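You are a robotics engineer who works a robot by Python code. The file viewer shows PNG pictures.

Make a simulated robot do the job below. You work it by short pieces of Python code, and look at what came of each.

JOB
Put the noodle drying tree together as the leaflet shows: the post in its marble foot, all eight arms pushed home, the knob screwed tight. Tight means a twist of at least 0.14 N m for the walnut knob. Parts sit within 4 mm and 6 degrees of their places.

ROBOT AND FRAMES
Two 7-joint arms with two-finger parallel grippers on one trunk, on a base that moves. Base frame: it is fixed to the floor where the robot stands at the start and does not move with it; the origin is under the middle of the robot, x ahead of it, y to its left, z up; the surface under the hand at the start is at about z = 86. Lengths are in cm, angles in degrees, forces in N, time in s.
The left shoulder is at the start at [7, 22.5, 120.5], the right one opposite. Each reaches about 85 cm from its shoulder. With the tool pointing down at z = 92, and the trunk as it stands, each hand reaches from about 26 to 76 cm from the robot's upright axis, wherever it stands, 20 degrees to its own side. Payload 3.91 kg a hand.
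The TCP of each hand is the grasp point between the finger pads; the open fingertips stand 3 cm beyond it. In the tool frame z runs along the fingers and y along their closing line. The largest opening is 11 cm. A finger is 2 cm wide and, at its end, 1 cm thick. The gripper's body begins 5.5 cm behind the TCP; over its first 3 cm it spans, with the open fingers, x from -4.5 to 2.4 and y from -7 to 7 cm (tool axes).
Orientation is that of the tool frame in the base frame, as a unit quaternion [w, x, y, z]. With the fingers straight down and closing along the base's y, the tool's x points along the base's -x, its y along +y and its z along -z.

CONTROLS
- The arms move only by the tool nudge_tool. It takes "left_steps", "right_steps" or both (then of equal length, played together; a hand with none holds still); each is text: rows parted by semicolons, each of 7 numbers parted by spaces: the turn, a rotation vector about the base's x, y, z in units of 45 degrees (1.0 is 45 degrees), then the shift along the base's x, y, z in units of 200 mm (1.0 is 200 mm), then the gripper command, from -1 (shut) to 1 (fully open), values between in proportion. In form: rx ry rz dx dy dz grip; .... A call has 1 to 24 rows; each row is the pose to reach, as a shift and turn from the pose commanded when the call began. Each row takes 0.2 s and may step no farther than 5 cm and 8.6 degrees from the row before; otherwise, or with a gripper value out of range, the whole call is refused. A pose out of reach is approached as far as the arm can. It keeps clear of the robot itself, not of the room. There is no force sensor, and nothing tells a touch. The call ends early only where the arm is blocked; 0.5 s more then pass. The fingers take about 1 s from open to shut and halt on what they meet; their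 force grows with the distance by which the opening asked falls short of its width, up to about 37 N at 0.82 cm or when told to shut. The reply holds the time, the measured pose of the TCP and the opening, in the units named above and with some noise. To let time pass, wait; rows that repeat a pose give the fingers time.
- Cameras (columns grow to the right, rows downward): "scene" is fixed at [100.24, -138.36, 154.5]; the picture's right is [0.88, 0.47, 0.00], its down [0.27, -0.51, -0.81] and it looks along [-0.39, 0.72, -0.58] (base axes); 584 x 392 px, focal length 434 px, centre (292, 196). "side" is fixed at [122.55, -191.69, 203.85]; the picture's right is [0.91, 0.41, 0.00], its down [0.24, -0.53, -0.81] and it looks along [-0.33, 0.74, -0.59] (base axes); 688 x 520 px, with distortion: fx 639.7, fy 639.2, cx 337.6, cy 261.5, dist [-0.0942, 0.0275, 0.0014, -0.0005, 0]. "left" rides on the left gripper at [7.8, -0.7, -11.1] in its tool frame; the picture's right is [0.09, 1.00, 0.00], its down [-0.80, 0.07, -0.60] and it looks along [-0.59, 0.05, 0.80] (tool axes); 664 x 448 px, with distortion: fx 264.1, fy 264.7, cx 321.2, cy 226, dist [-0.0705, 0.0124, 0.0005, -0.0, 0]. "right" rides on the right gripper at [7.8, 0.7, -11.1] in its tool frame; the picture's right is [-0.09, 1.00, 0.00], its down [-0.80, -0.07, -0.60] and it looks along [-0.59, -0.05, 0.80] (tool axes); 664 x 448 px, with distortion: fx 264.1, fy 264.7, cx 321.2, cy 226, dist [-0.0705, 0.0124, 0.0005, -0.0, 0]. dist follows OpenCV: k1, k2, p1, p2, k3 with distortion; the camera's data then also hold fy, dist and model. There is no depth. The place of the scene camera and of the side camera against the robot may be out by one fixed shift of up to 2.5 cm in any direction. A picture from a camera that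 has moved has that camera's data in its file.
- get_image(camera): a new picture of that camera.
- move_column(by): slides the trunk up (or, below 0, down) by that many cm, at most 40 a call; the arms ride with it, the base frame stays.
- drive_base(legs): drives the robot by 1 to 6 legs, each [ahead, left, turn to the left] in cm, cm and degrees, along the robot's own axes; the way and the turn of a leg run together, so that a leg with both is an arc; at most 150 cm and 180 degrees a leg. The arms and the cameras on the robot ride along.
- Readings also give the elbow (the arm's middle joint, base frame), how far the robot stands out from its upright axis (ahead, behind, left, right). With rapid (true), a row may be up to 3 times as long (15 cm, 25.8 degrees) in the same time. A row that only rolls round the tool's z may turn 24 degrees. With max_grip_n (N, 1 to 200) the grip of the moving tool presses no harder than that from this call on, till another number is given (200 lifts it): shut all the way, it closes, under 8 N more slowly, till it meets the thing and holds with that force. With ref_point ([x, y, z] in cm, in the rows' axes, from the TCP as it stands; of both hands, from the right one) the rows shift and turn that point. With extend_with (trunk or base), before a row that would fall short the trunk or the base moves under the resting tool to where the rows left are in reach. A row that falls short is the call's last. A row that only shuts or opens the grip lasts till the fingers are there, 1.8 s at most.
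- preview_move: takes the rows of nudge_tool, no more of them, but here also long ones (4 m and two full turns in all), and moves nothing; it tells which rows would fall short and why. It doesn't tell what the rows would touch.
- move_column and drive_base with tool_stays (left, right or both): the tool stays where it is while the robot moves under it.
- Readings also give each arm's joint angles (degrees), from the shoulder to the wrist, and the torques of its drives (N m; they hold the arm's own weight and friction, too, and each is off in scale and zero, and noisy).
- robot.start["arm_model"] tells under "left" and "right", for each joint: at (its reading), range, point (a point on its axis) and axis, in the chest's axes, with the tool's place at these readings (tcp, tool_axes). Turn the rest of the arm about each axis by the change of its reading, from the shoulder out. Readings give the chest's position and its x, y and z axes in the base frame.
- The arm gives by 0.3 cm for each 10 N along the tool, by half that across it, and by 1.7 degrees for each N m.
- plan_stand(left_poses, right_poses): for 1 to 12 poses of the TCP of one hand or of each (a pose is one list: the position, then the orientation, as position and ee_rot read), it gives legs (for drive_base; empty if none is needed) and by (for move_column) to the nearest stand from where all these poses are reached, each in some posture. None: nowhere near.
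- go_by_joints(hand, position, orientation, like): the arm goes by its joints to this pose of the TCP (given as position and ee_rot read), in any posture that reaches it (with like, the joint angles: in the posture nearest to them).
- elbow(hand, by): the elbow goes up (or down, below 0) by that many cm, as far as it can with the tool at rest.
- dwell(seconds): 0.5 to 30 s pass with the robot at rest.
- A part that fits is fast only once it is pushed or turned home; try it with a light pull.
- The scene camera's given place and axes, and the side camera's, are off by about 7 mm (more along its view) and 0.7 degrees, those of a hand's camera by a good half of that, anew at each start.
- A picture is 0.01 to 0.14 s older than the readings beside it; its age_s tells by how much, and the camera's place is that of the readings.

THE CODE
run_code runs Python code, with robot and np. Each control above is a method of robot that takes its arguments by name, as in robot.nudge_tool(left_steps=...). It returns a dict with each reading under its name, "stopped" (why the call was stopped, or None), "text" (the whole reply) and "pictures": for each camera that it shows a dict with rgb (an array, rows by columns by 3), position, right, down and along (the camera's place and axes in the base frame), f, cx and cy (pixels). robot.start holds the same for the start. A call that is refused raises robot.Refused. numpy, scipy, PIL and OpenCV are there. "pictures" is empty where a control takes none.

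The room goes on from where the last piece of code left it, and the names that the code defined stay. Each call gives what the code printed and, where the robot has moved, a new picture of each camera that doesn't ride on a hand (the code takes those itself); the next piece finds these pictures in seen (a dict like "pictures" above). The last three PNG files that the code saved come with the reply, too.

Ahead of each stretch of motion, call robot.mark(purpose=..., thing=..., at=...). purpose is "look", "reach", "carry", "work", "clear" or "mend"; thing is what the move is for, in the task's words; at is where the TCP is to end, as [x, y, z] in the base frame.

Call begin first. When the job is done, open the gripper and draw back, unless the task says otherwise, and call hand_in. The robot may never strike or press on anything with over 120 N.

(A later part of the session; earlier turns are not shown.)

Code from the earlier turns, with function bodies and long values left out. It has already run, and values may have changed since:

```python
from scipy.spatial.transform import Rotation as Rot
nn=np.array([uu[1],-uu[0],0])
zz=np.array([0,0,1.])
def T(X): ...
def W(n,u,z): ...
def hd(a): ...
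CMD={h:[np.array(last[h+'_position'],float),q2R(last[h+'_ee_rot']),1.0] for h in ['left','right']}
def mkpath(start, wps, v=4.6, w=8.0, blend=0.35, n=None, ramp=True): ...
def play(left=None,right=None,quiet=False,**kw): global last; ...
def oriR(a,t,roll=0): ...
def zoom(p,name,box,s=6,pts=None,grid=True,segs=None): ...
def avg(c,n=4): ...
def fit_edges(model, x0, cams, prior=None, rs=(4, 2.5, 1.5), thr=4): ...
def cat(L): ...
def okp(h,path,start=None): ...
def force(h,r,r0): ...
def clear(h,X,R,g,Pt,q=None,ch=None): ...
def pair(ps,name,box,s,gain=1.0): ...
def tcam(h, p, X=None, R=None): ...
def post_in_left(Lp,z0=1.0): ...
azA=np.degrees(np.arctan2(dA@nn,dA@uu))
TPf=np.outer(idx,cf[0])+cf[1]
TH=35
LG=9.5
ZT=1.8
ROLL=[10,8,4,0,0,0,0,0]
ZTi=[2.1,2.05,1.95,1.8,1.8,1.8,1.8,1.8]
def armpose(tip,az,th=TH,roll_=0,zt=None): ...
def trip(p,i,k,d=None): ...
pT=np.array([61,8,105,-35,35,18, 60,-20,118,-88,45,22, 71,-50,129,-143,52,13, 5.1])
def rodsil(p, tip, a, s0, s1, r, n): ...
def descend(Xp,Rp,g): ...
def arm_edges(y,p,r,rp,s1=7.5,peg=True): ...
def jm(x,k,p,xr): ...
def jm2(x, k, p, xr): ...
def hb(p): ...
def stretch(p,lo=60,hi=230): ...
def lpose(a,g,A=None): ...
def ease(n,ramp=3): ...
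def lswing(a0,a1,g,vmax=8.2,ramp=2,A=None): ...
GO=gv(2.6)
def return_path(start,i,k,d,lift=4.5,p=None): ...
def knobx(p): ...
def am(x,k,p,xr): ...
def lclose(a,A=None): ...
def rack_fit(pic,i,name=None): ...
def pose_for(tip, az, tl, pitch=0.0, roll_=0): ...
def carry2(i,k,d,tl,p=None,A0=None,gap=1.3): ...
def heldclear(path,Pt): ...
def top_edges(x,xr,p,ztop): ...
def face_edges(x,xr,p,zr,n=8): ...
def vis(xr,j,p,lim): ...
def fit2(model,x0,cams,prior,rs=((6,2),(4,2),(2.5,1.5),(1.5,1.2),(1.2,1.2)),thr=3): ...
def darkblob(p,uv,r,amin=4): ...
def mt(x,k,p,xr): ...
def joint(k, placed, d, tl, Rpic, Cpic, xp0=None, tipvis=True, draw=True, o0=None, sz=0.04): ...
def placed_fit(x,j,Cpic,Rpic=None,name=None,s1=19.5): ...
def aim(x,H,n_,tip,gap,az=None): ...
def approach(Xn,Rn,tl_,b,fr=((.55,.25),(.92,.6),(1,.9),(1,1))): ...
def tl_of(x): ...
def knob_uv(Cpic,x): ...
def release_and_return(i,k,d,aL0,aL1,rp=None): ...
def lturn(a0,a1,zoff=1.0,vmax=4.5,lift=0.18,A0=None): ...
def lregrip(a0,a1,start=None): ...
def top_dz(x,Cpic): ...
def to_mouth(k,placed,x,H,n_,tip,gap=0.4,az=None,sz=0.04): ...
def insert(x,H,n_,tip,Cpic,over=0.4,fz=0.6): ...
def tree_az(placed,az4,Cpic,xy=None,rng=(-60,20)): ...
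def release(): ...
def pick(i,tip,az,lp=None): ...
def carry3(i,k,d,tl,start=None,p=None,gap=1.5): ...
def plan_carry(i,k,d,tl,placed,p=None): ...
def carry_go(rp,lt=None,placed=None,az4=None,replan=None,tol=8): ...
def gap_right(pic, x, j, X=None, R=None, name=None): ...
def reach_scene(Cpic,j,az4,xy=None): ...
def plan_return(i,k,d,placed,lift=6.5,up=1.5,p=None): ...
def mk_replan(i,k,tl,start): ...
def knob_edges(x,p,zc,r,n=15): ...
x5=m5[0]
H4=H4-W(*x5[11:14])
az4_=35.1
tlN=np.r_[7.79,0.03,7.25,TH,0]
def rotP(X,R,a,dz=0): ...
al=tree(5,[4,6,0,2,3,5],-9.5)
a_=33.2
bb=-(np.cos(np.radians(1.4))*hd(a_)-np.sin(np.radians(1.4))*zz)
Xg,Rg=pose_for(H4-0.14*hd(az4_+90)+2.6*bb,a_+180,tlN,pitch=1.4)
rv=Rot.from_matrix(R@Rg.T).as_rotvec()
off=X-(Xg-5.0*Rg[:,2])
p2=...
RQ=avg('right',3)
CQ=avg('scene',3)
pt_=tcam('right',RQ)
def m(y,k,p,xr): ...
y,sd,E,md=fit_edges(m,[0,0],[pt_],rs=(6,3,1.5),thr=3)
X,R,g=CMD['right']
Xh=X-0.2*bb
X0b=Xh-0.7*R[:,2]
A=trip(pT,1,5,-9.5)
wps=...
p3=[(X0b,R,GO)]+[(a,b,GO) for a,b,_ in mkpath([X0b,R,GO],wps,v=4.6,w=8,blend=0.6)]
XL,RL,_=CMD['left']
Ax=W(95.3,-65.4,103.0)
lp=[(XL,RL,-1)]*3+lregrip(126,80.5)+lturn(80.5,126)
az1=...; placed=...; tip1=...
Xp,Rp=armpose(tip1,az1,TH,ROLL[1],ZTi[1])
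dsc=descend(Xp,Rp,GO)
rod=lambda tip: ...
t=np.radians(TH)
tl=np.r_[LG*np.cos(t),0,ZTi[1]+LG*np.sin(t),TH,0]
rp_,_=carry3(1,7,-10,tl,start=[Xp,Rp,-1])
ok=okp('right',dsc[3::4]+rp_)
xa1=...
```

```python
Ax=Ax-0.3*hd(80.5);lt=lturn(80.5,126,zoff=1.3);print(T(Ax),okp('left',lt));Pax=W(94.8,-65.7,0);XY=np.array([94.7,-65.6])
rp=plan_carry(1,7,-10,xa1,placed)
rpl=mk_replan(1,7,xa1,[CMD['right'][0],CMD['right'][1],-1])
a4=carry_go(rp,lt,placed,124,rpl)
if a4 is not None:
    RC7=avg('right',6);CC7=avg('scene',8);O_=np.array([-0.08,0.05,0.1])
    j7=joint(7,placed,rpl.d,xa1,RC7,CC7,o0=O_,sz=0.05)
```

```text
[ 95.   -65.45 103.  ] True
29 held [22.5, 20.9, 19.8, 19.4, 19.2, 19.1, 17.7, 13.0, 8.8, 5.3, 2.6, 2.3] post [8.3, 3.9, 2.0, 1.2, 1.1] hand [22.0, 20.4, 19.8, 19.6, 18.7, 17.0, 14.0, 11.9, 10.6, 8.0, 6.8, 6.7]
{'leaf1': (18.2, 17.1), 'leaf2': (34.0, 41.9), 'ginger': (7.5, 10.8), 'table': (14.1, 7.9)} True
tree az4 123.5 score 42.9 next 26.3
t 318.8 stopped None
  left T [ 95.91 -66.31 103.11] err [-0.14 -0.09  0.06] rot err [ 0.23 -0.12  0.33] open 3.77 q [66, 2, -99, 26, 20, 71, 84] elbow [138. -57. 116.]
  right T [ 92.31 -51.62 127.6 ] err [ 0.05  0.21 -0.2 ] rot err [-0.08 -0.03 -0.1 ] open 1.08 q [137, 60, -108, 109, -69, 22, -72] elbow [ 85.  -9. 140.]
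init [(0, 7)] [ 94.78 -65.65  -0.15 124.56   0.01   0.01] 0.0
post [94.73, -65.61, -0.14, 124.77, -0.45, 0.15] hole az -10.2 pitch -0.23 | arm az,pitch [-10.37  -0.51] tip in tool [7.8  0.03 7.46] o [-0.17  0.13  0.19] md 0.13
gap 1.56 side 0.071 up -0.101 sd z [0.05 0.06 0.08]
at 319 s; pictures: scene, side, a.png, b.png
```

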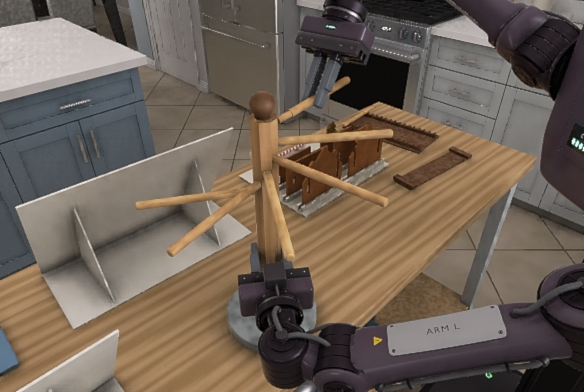

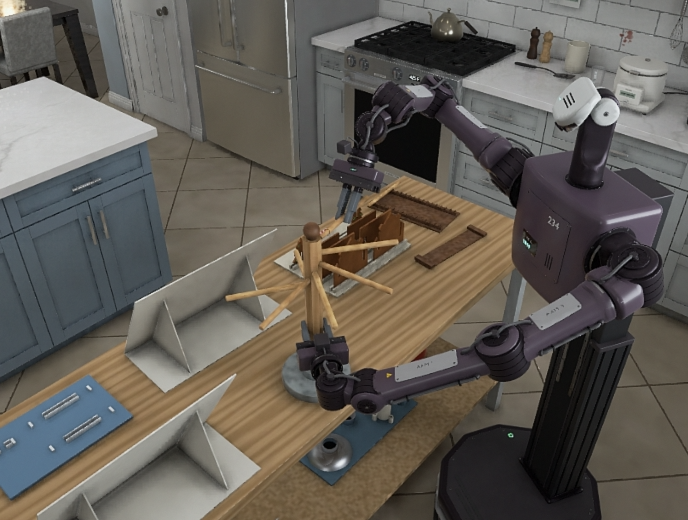

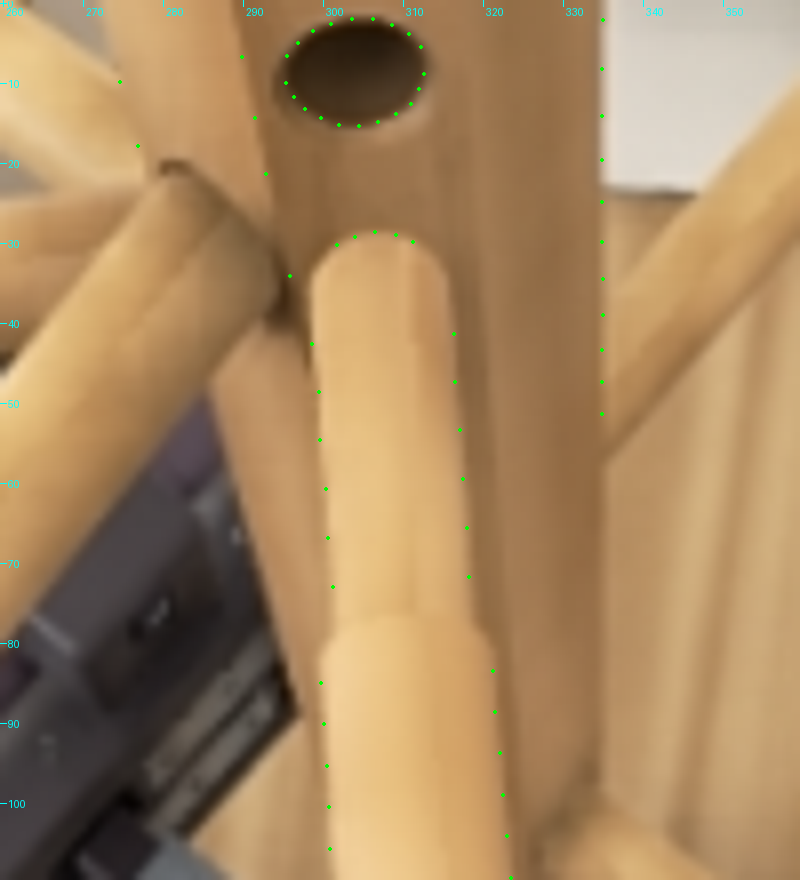

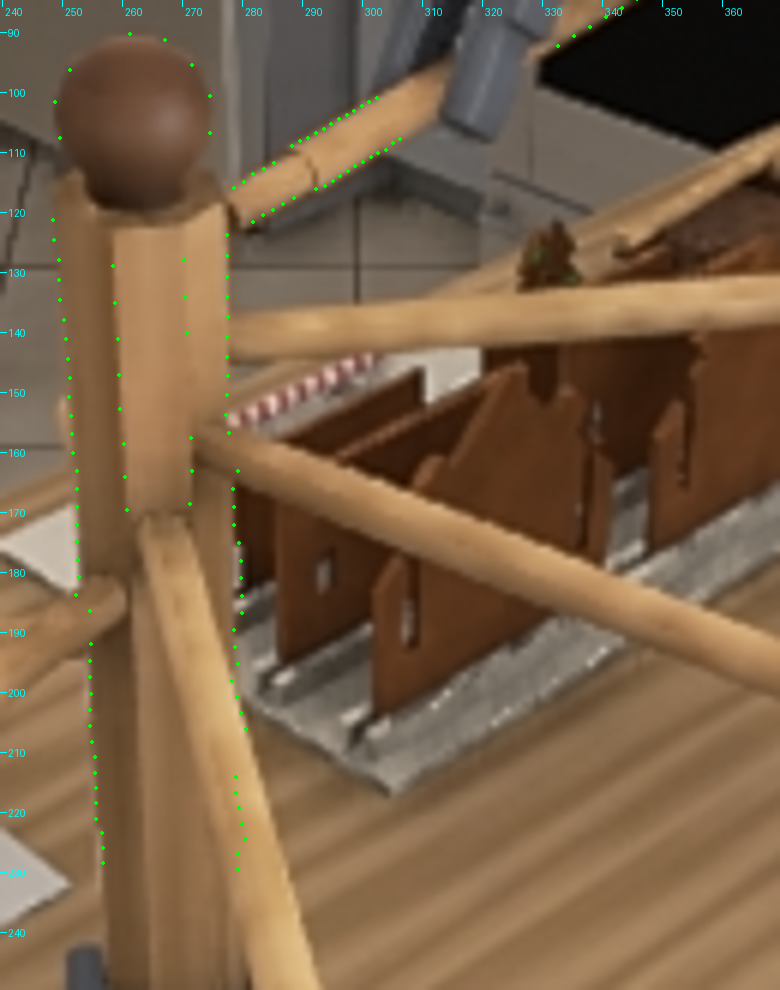

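```python
x_,H_,n_7,t_=j7
m7=to_mouth(7,placed,x_,H_+0.05*zz,n_7,t_,az=-10.3,sz=0.05,gap=0.42)
```

```text
post [94.76, -65.63, -0.14, 125.02, -0.69, 0.38] hole az -10.0 pitch -0.5 | arm az,pitch [-10.38  -0.17] tip in tool [7.8  0.03 7.45] o [-0.2   0.15  0.2 ] md 0.12
gap 0.45 side 0.033 up -0.089 sd z [0.04 0.05 0.06]
at 320 s; pictures: scene, side, a.png, b.png
```

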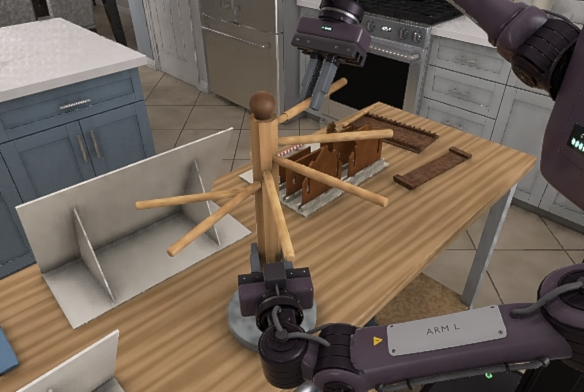

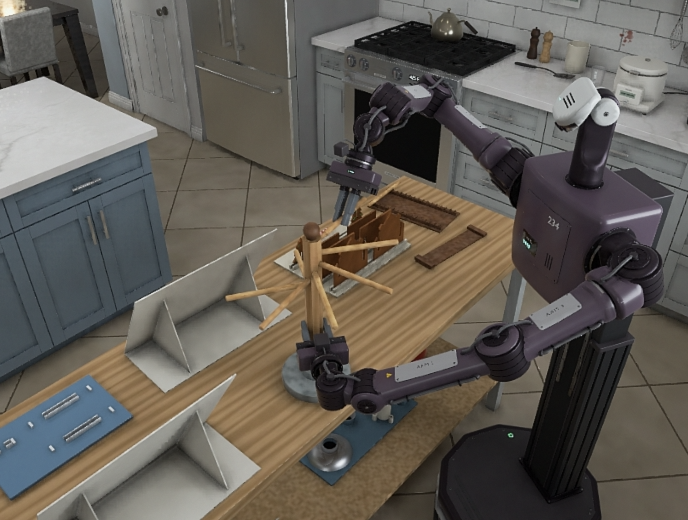

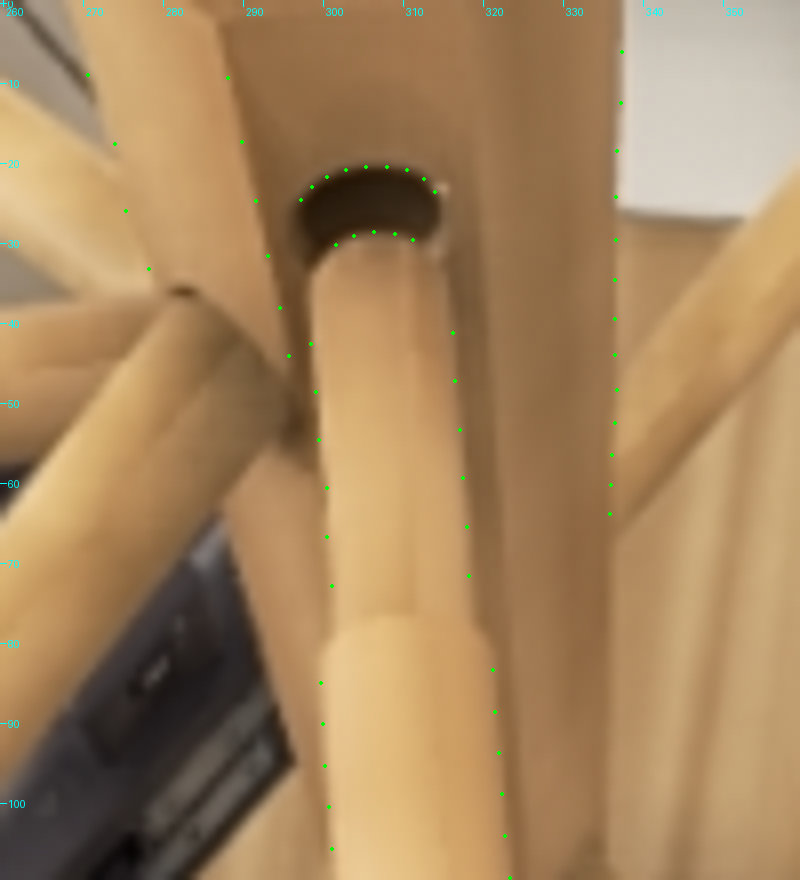

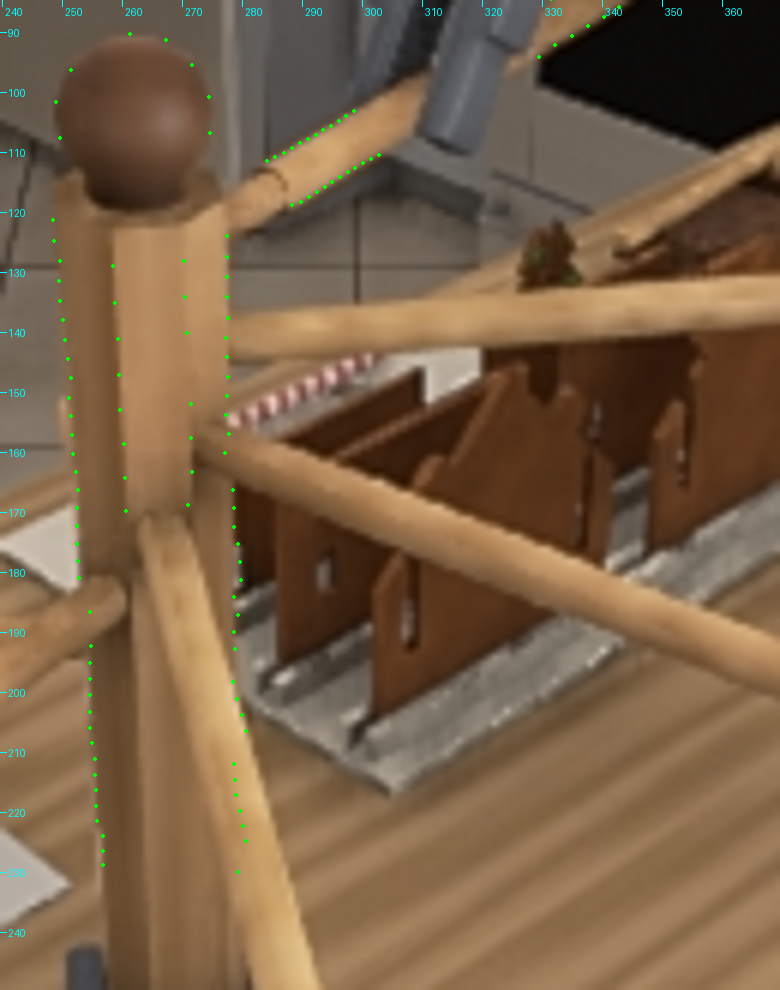

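```python
res=insert(*m7,over=0.42,fz=0.75)
if res:
    Rhome7=res[0];zoom(res[0],'b.png',(240,0,400,170),6)
    rp=plan_return(0,7,-10.2,placed,lift=5,up=0)
    Xp,Rp=armpose(TPf[0]+0.15*nn,azA,TH,ROLL[0],ZTi[0]);print(okp('right',rp[::2]+[rp[-1],(Xp+4*zz,Rp,GO),(Xp,Rp,GO)]))
```

```text
entry: knob moved [-0.02 -0.  ] force [-0.2  1.1  0.6] dark 0
home: knob moved [-0.71  0.15] force [-1.1 -3.5  0.3] None
29 others [3.3, 3.8, 6.6, 9.4, 12.2, 15.1, 17.3, 18.1, 19.1, 19.6, 19.7, 20.7, 22.6] own [1.2, 1.2, 1.4, 2.3, 4.6, 7.6] post 5.2
{'leaf1': 17.0, 'leaf2': 37.9, 'ginger': 12.2, 'table': 9.8} True
True
at 322 s; pictures: scene, side, a.png, b.png
```

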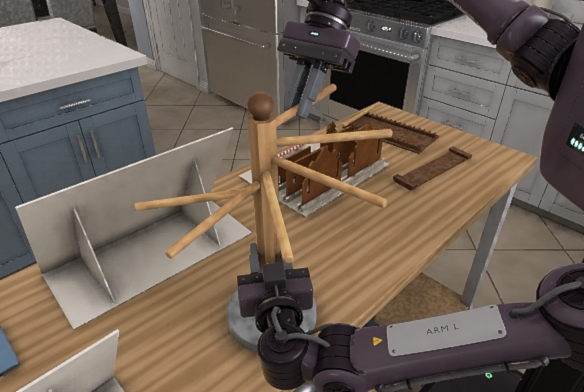

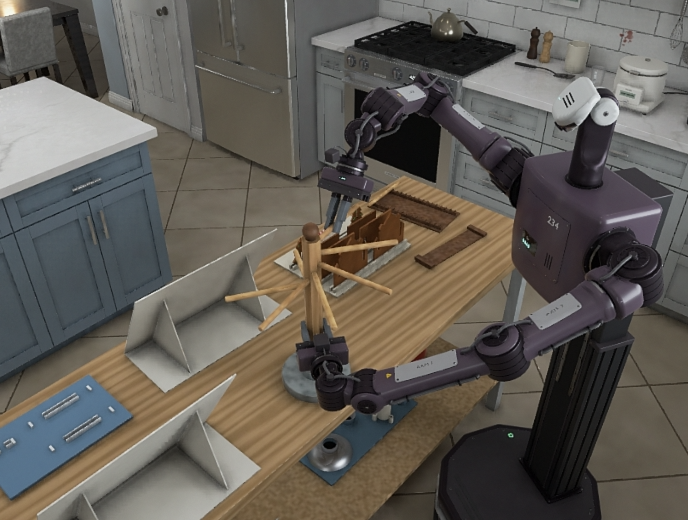

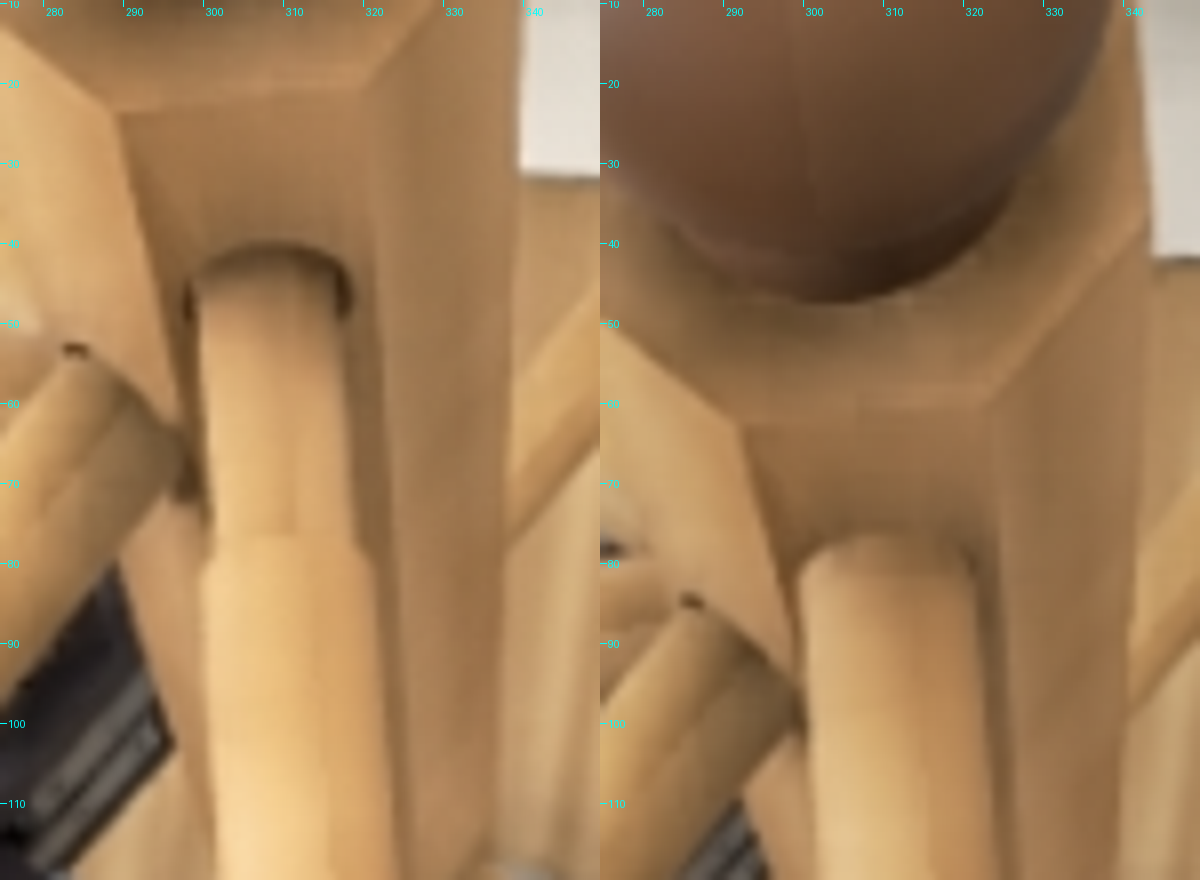

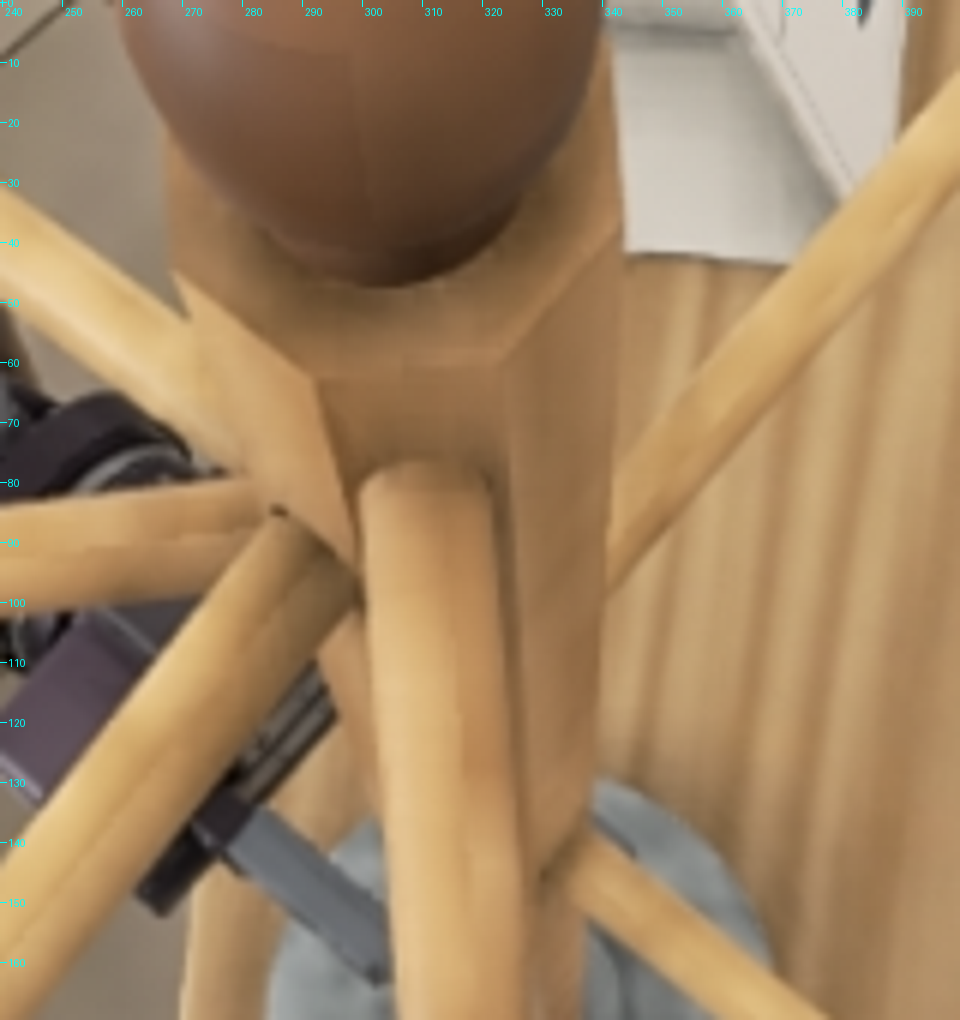

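```python
rp=plan_return(0,7,-10.2,placed,lift=6.5,up=0)
XL,RL,_=CMD['left'];Ax=W(94.95,-65.45,103.0)
lp=[(XL,RL,-1)]*2+lregrip(126,80.5)+lturn(80.5,125.5)
if okp('left',lp):
    RK7=release();placed=[4,6,0,2,3,5,7]
    robot.mark(purpose='reach',thing='arm',at=rp[-1][0].tolist())
    r=play(left=lp[:15],right=rp[:15],quiet=True)
    if not r['stopped'] and okp('right',rp[15:]) and okp('left',lp[15:]):
        r=play(left=lp[15:],right=rp[15:])
        RA0=avg('right',4);L32=avg('left',4);C34=avg('scene',6)
        print(post_in_left(L32)[:2]);tip0,az0_=rack_fit(RA0,0,'a.png');a4=tree_az(placed,169,C34,rng=(-50,20))
    zoom(RK7,'b.png',(270,10,360,160),6)
```

```text
30 others [3.3, 3.8, 6.6, 9.5, 11.9, 14.5, 17.1, 18.1, 18.7, 19.5, 19.6, 20.0, 21.3] own [1.2, 1.2, 1.9, 3.2, 4.1, 6.6] post 5.2
{'leaf1': 17.1, 'leaf2': 37.9, 'ginger': 12.2, 'table': 9.8} True
t 331.6 stopped None
  left T [ 95.43 -66.1  103.05] err [-0.33 -0.07  0.  ] rot err [-0.05 -0.32  1.02] open 3.79 q [66, 1, -101, 24, 26, 70, 90] elbow [138. -56. 116.]
  right T [52.69 13.77 99.16] err [-0.05  0.08 -0.1 ] rot err [ 0.09 -0.22  0.06] open 2.56 q [96, 92, -115, 39, -71, -21, 6] elbow [ 86.   3. 128.]
(array([-0.01,  0.98,  0.  ]), 0.12269217680338605)
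az -6.25 dtip [ 0.1  -0.11] md 0.07
tree az4 167.0 score 40.3 next 27.1
at 332 s; pictures: scene, side, a.png, b.png
```

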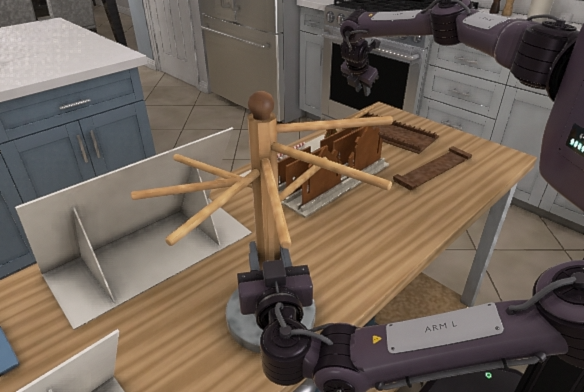

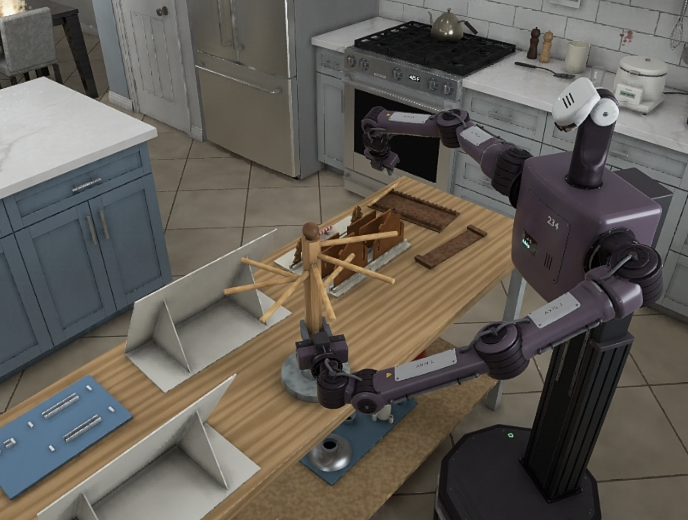

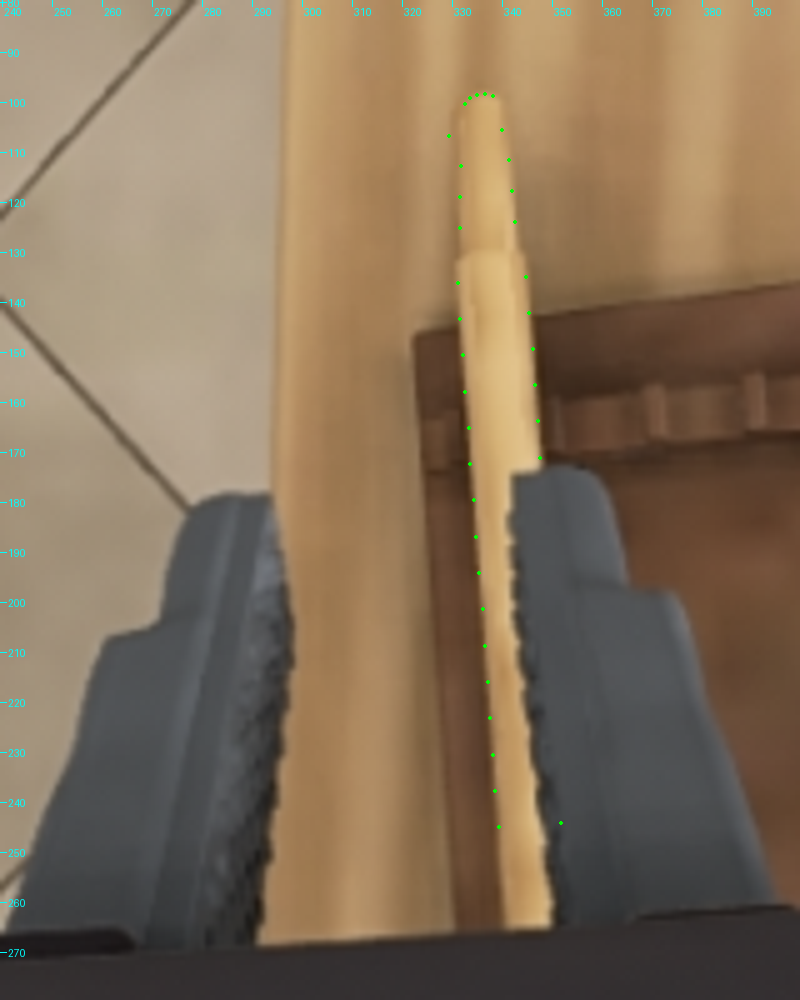

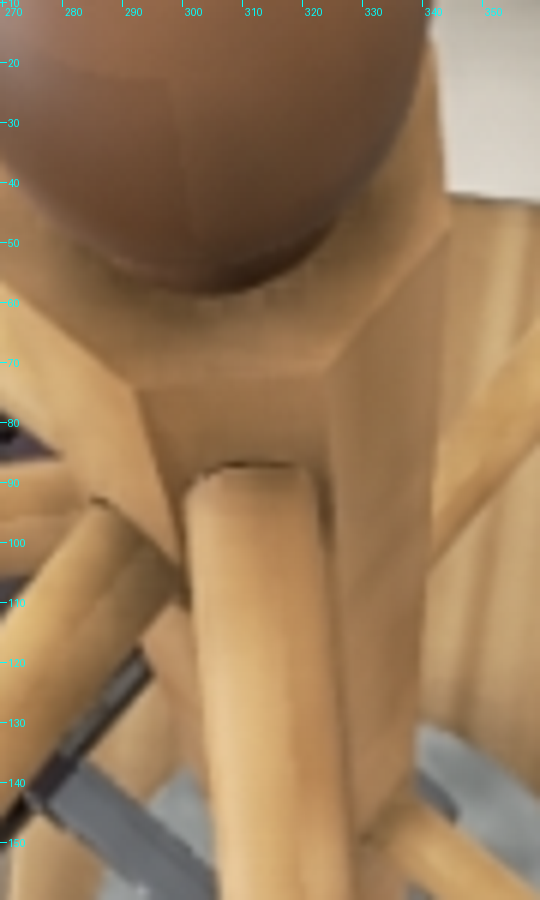

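```python
Xp,Rp=armpose(tip0,az0_,TH,ROLL[0],ZTi[0]);dsc=descend(Xp,Rp,GO)
Pax=W(94.55,-65.7,0);XY=np.array([94.45,-65.6]);Ax=W(94.85,-65.5,103.0)
t=np.radians(TH);tl=np.r_[LG*np.cos(t),0,ZTi[0]+LG*np.sin(t),TH,0];rp_,_=carry3(0,1,-12,tl,start=[Xp,Rp,-1])
lg=lregrip(125.5,78.8);lt=lturn(78.8,124.5)
ok=okp('right',dsc[3::4]+rp_) and okp('left',lg+lt);print(ok)
if ok:
    xa0=pick(0,tip0,az0_,lg)
    L33=avg('left',3);zl=post_in_left(L33)[0];print(zl);C35=avg('scene',4);a4=tree_az(placed,168,C35,rng=(-20,20))
    rp=plan_carry(0,1,-12,xa0,placed)
```

```text
True
t 337.0 stopped None
  left T [ 95.7  -65.35 102.97] err [-0.13 -0.04 -0.03] rot err [-0.24 -0.06  0.27] open 3.79 q [71, 20, -113, 78, 34, -8, 78] elbow [146. -61. 118.]
  right T [52.96 13.68 90.06] err [ 0.12  0.09 -0.19] rot err [-0.15 -0.19  0.05] open 1.09 q [69, 79, -127, 33, -54, 7, 27] elbow [ 85.  -2. 125.]
arm in tool [7.901, 0.023, 7.549, 35.04, -0.168, 0.611, 0.49] 0.1
[-0.01  1.07 -0.  ]
tree az4 167.0 score 42.7 next 26.3
28 held [18.8, 15.1, 11.6, 8.9, 6.6, 5.0, 4.5, 3.8, 3.1, 2.6, 2.3, 2.3] post [8.2, 4.0, 2.1, 1.3, 1.2] hand [16.6, 13.4, 10.0, 7.4, 5.1, 4.8, 5.3, 6.4, 7.9, 8.1, 6.9, 6.8]
{'leaf1': (9.8, 8.5), 'leaf2': (31.3, 39.8), 'ginger': (7.4, 10.6), 'table': (14.5, 8.0)} True
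at 337 s; pictures: scene, side, a.png
```

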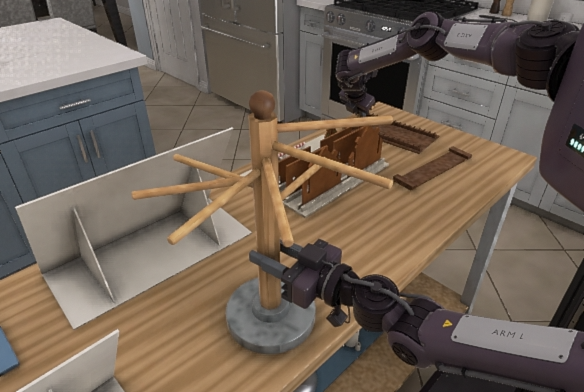

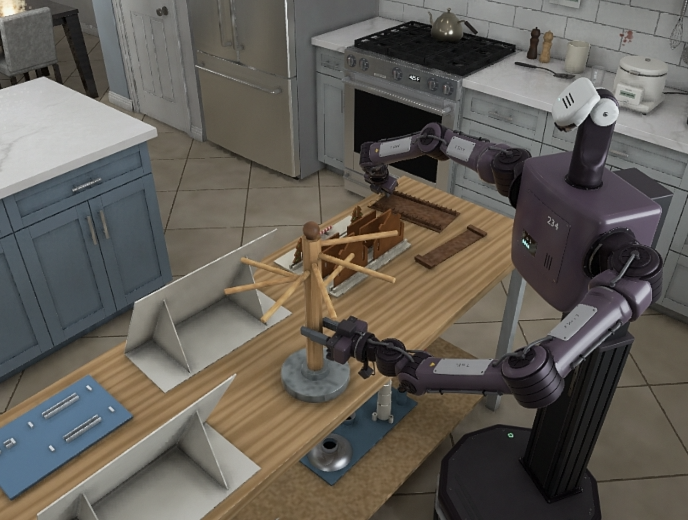

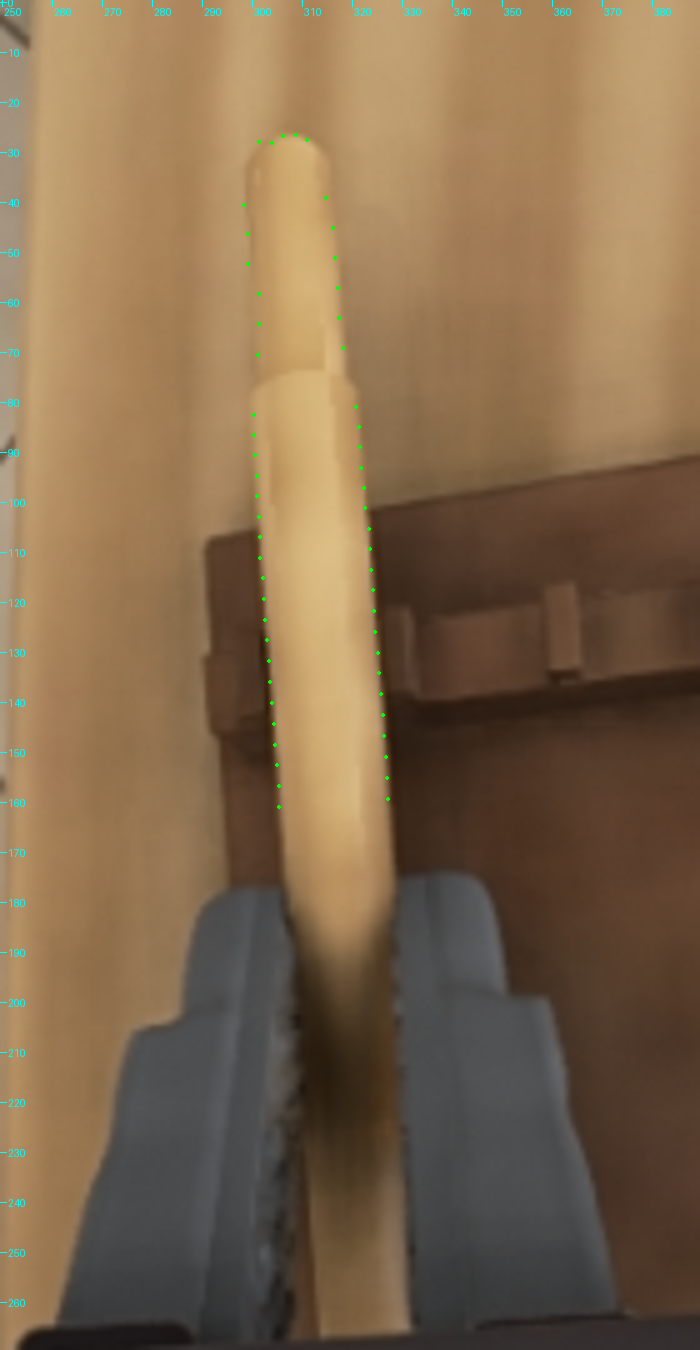

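```python
rpl=mk_replan(0,1,xa0,[CMD['right'][0],CMD['right'][1],-1])
a4=carry_go(rp,lt,placed,212,rpl)
if a4 is not None:
    RC1=avg('right',6);CC1=avg('scene',8);O_=np.array([-0.08,-0.05,0.1])
    j1=joint(1,placed,rpl.d,xa0,RC1,CC1,o0=O_,sz=0.05)
```

```text
tree az4 211.5 score 37.2 next 27.1
t 344.2 stopped None
  left T [ 95.43 -66.25 103.02] err [-0.24 -0.18 -0.03] rot err [-0.05 -0.32  0.38] open 3.79 q [66, 0, -102, 24, 29, 69, 92] elbow [137. -56. 116.]
  right T [ 91.42 -51.76 115.86] err [-0.08  0.08  0.07] rot err [-0.1   0.12 -0.02] open 1.09 q [94, 68, -77, 113, -70, 4, -83] elbow [ 83. -10. 130.]
init [(0, 1)] [  94.46  -65.68   -0.15 -147.48   -0.     -0.  ] 0.0
post [94.43, -65.68, -0.17, -146.47, -0.5, 0.35] hole az -11.5 pitch -0.44 | arm az,pitch [-12.47  -0.47] tip in tool [7.89 0.03 7.63] o [-0.04  0.    0.23] md 0.16
gap 1.47 side 0.037 up -0.083 sd z [0.05 0.06 0.1 ]
at 344 s; pictures: scene, side, a.png, b.png
```

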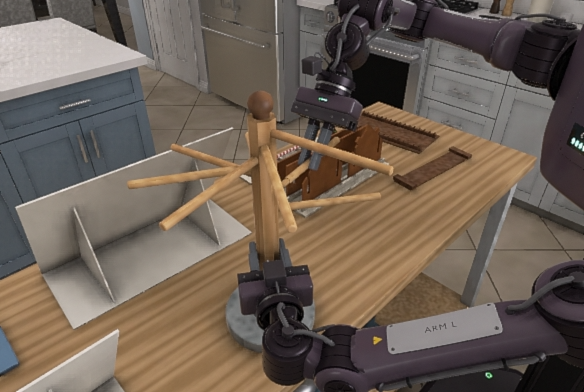

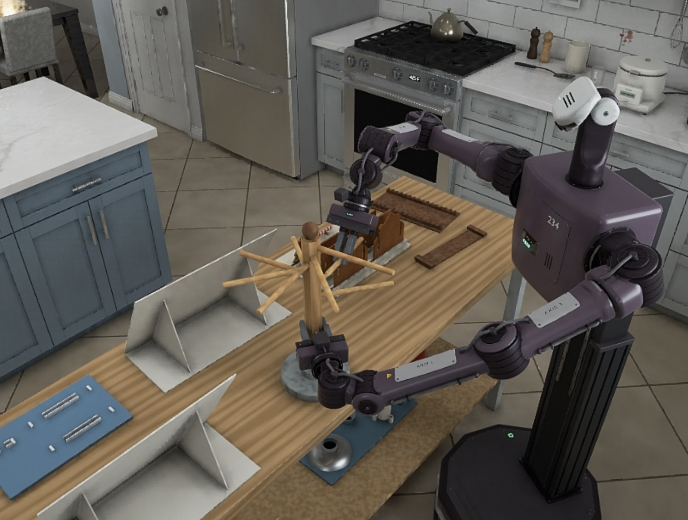

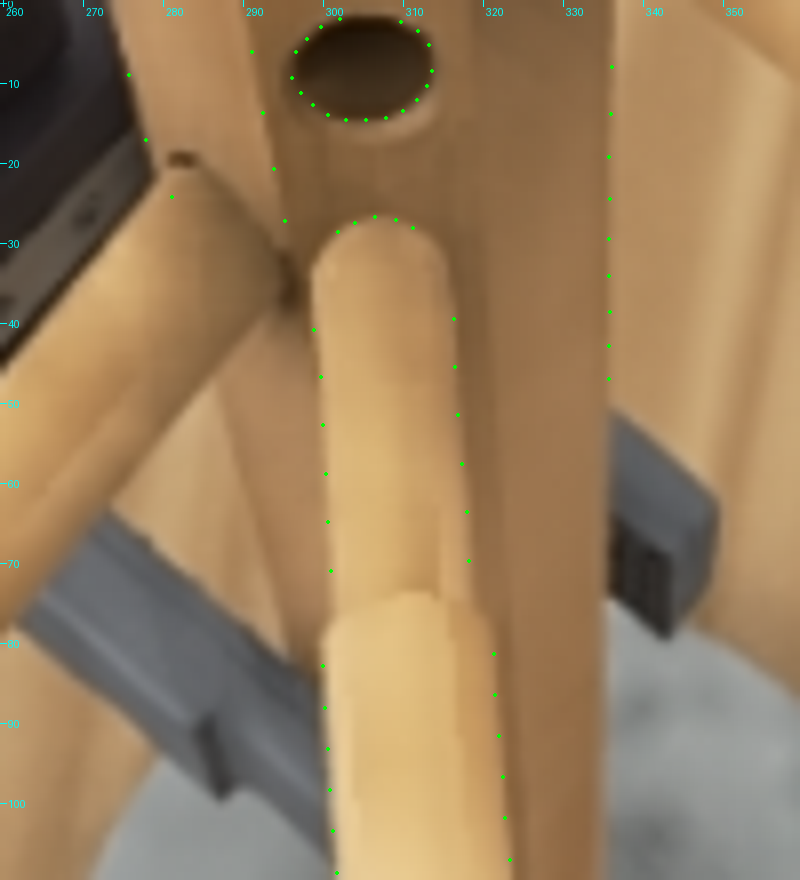

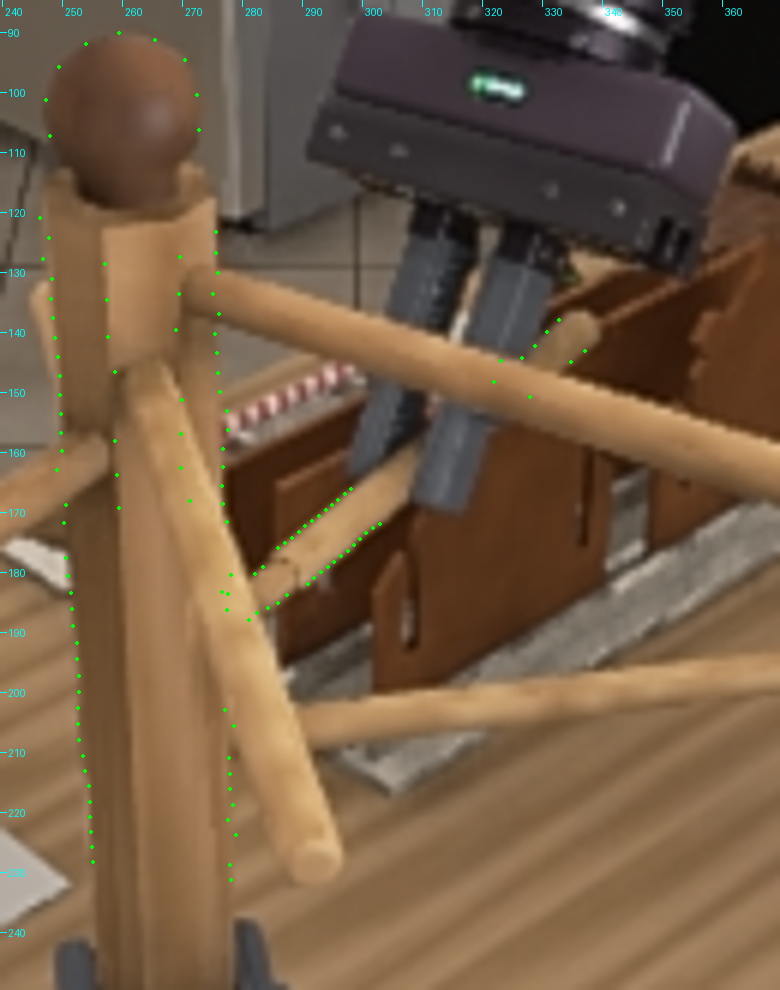

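```python
x_,H_,n_1,t_=j1
m1_=to_mouth(1,placed,x_,H_+0.03*zz,n_1,t_,az=-12.0,sz=0.05,gap=0.42)
```

```text
post [94.47, -65.71, -0.13, -146.97, -0.36, 0.13] hole az -12.0 pitch -0.2 | arm az,pitch [-12.    -0.34] tip in tool [7.89 0.03 7.65] o [-0.09  0.06  0.23] md 0.15
gap 0.49 side 0.048 up 0.043 sd z [0.05 0.06 0.07]
at 345 s; pictures: scene, side, a.png, b.png
```

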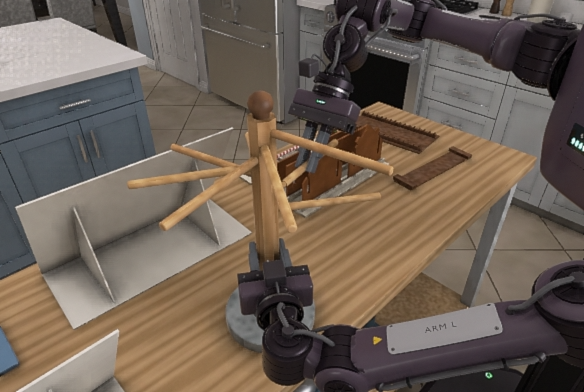

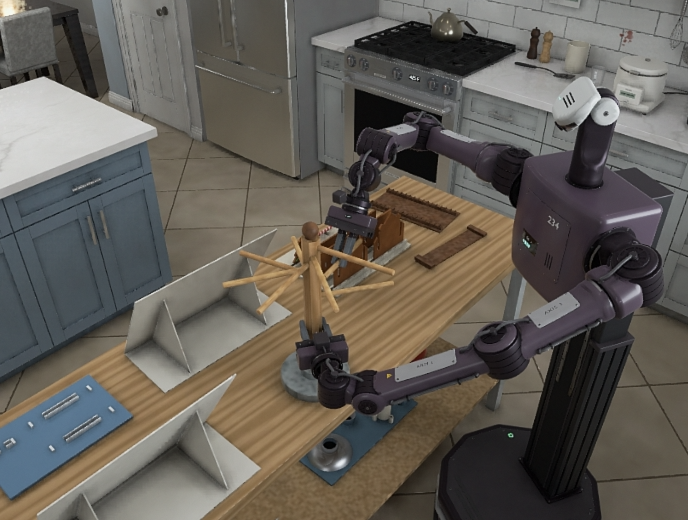

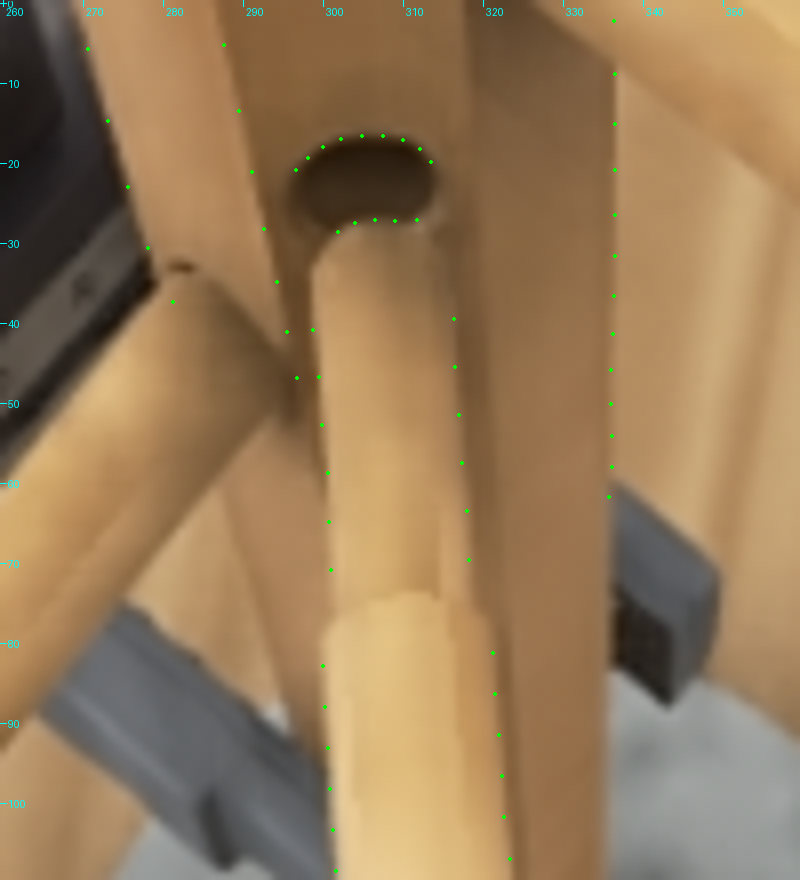

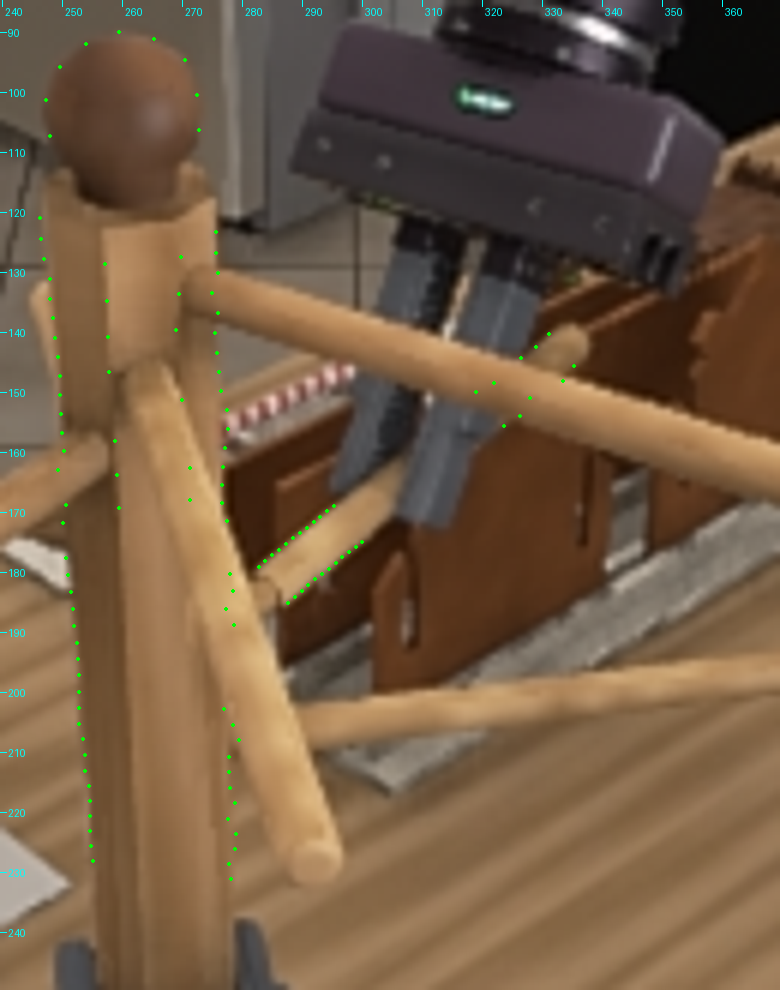

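```python
res=insert(*m1_,over=0.38,fz=0.5)
if res: Rhome1=res[0];zoom(res[0],'b.png',(240,0,400,140),7);CH1=avg('scene',10);zoom(CH1,'c.png',(225,85,315,225),8)
```

```text
entry: knob moved [-0.01  0.01] force [ 0.4  4.6 -1.2] dark 0
home: knob moved [-0.25  0.07] force [ 1.8 -8.2  0.8] None
at 348 s; pictures: scene, side, a.png, b.png, c.png
```

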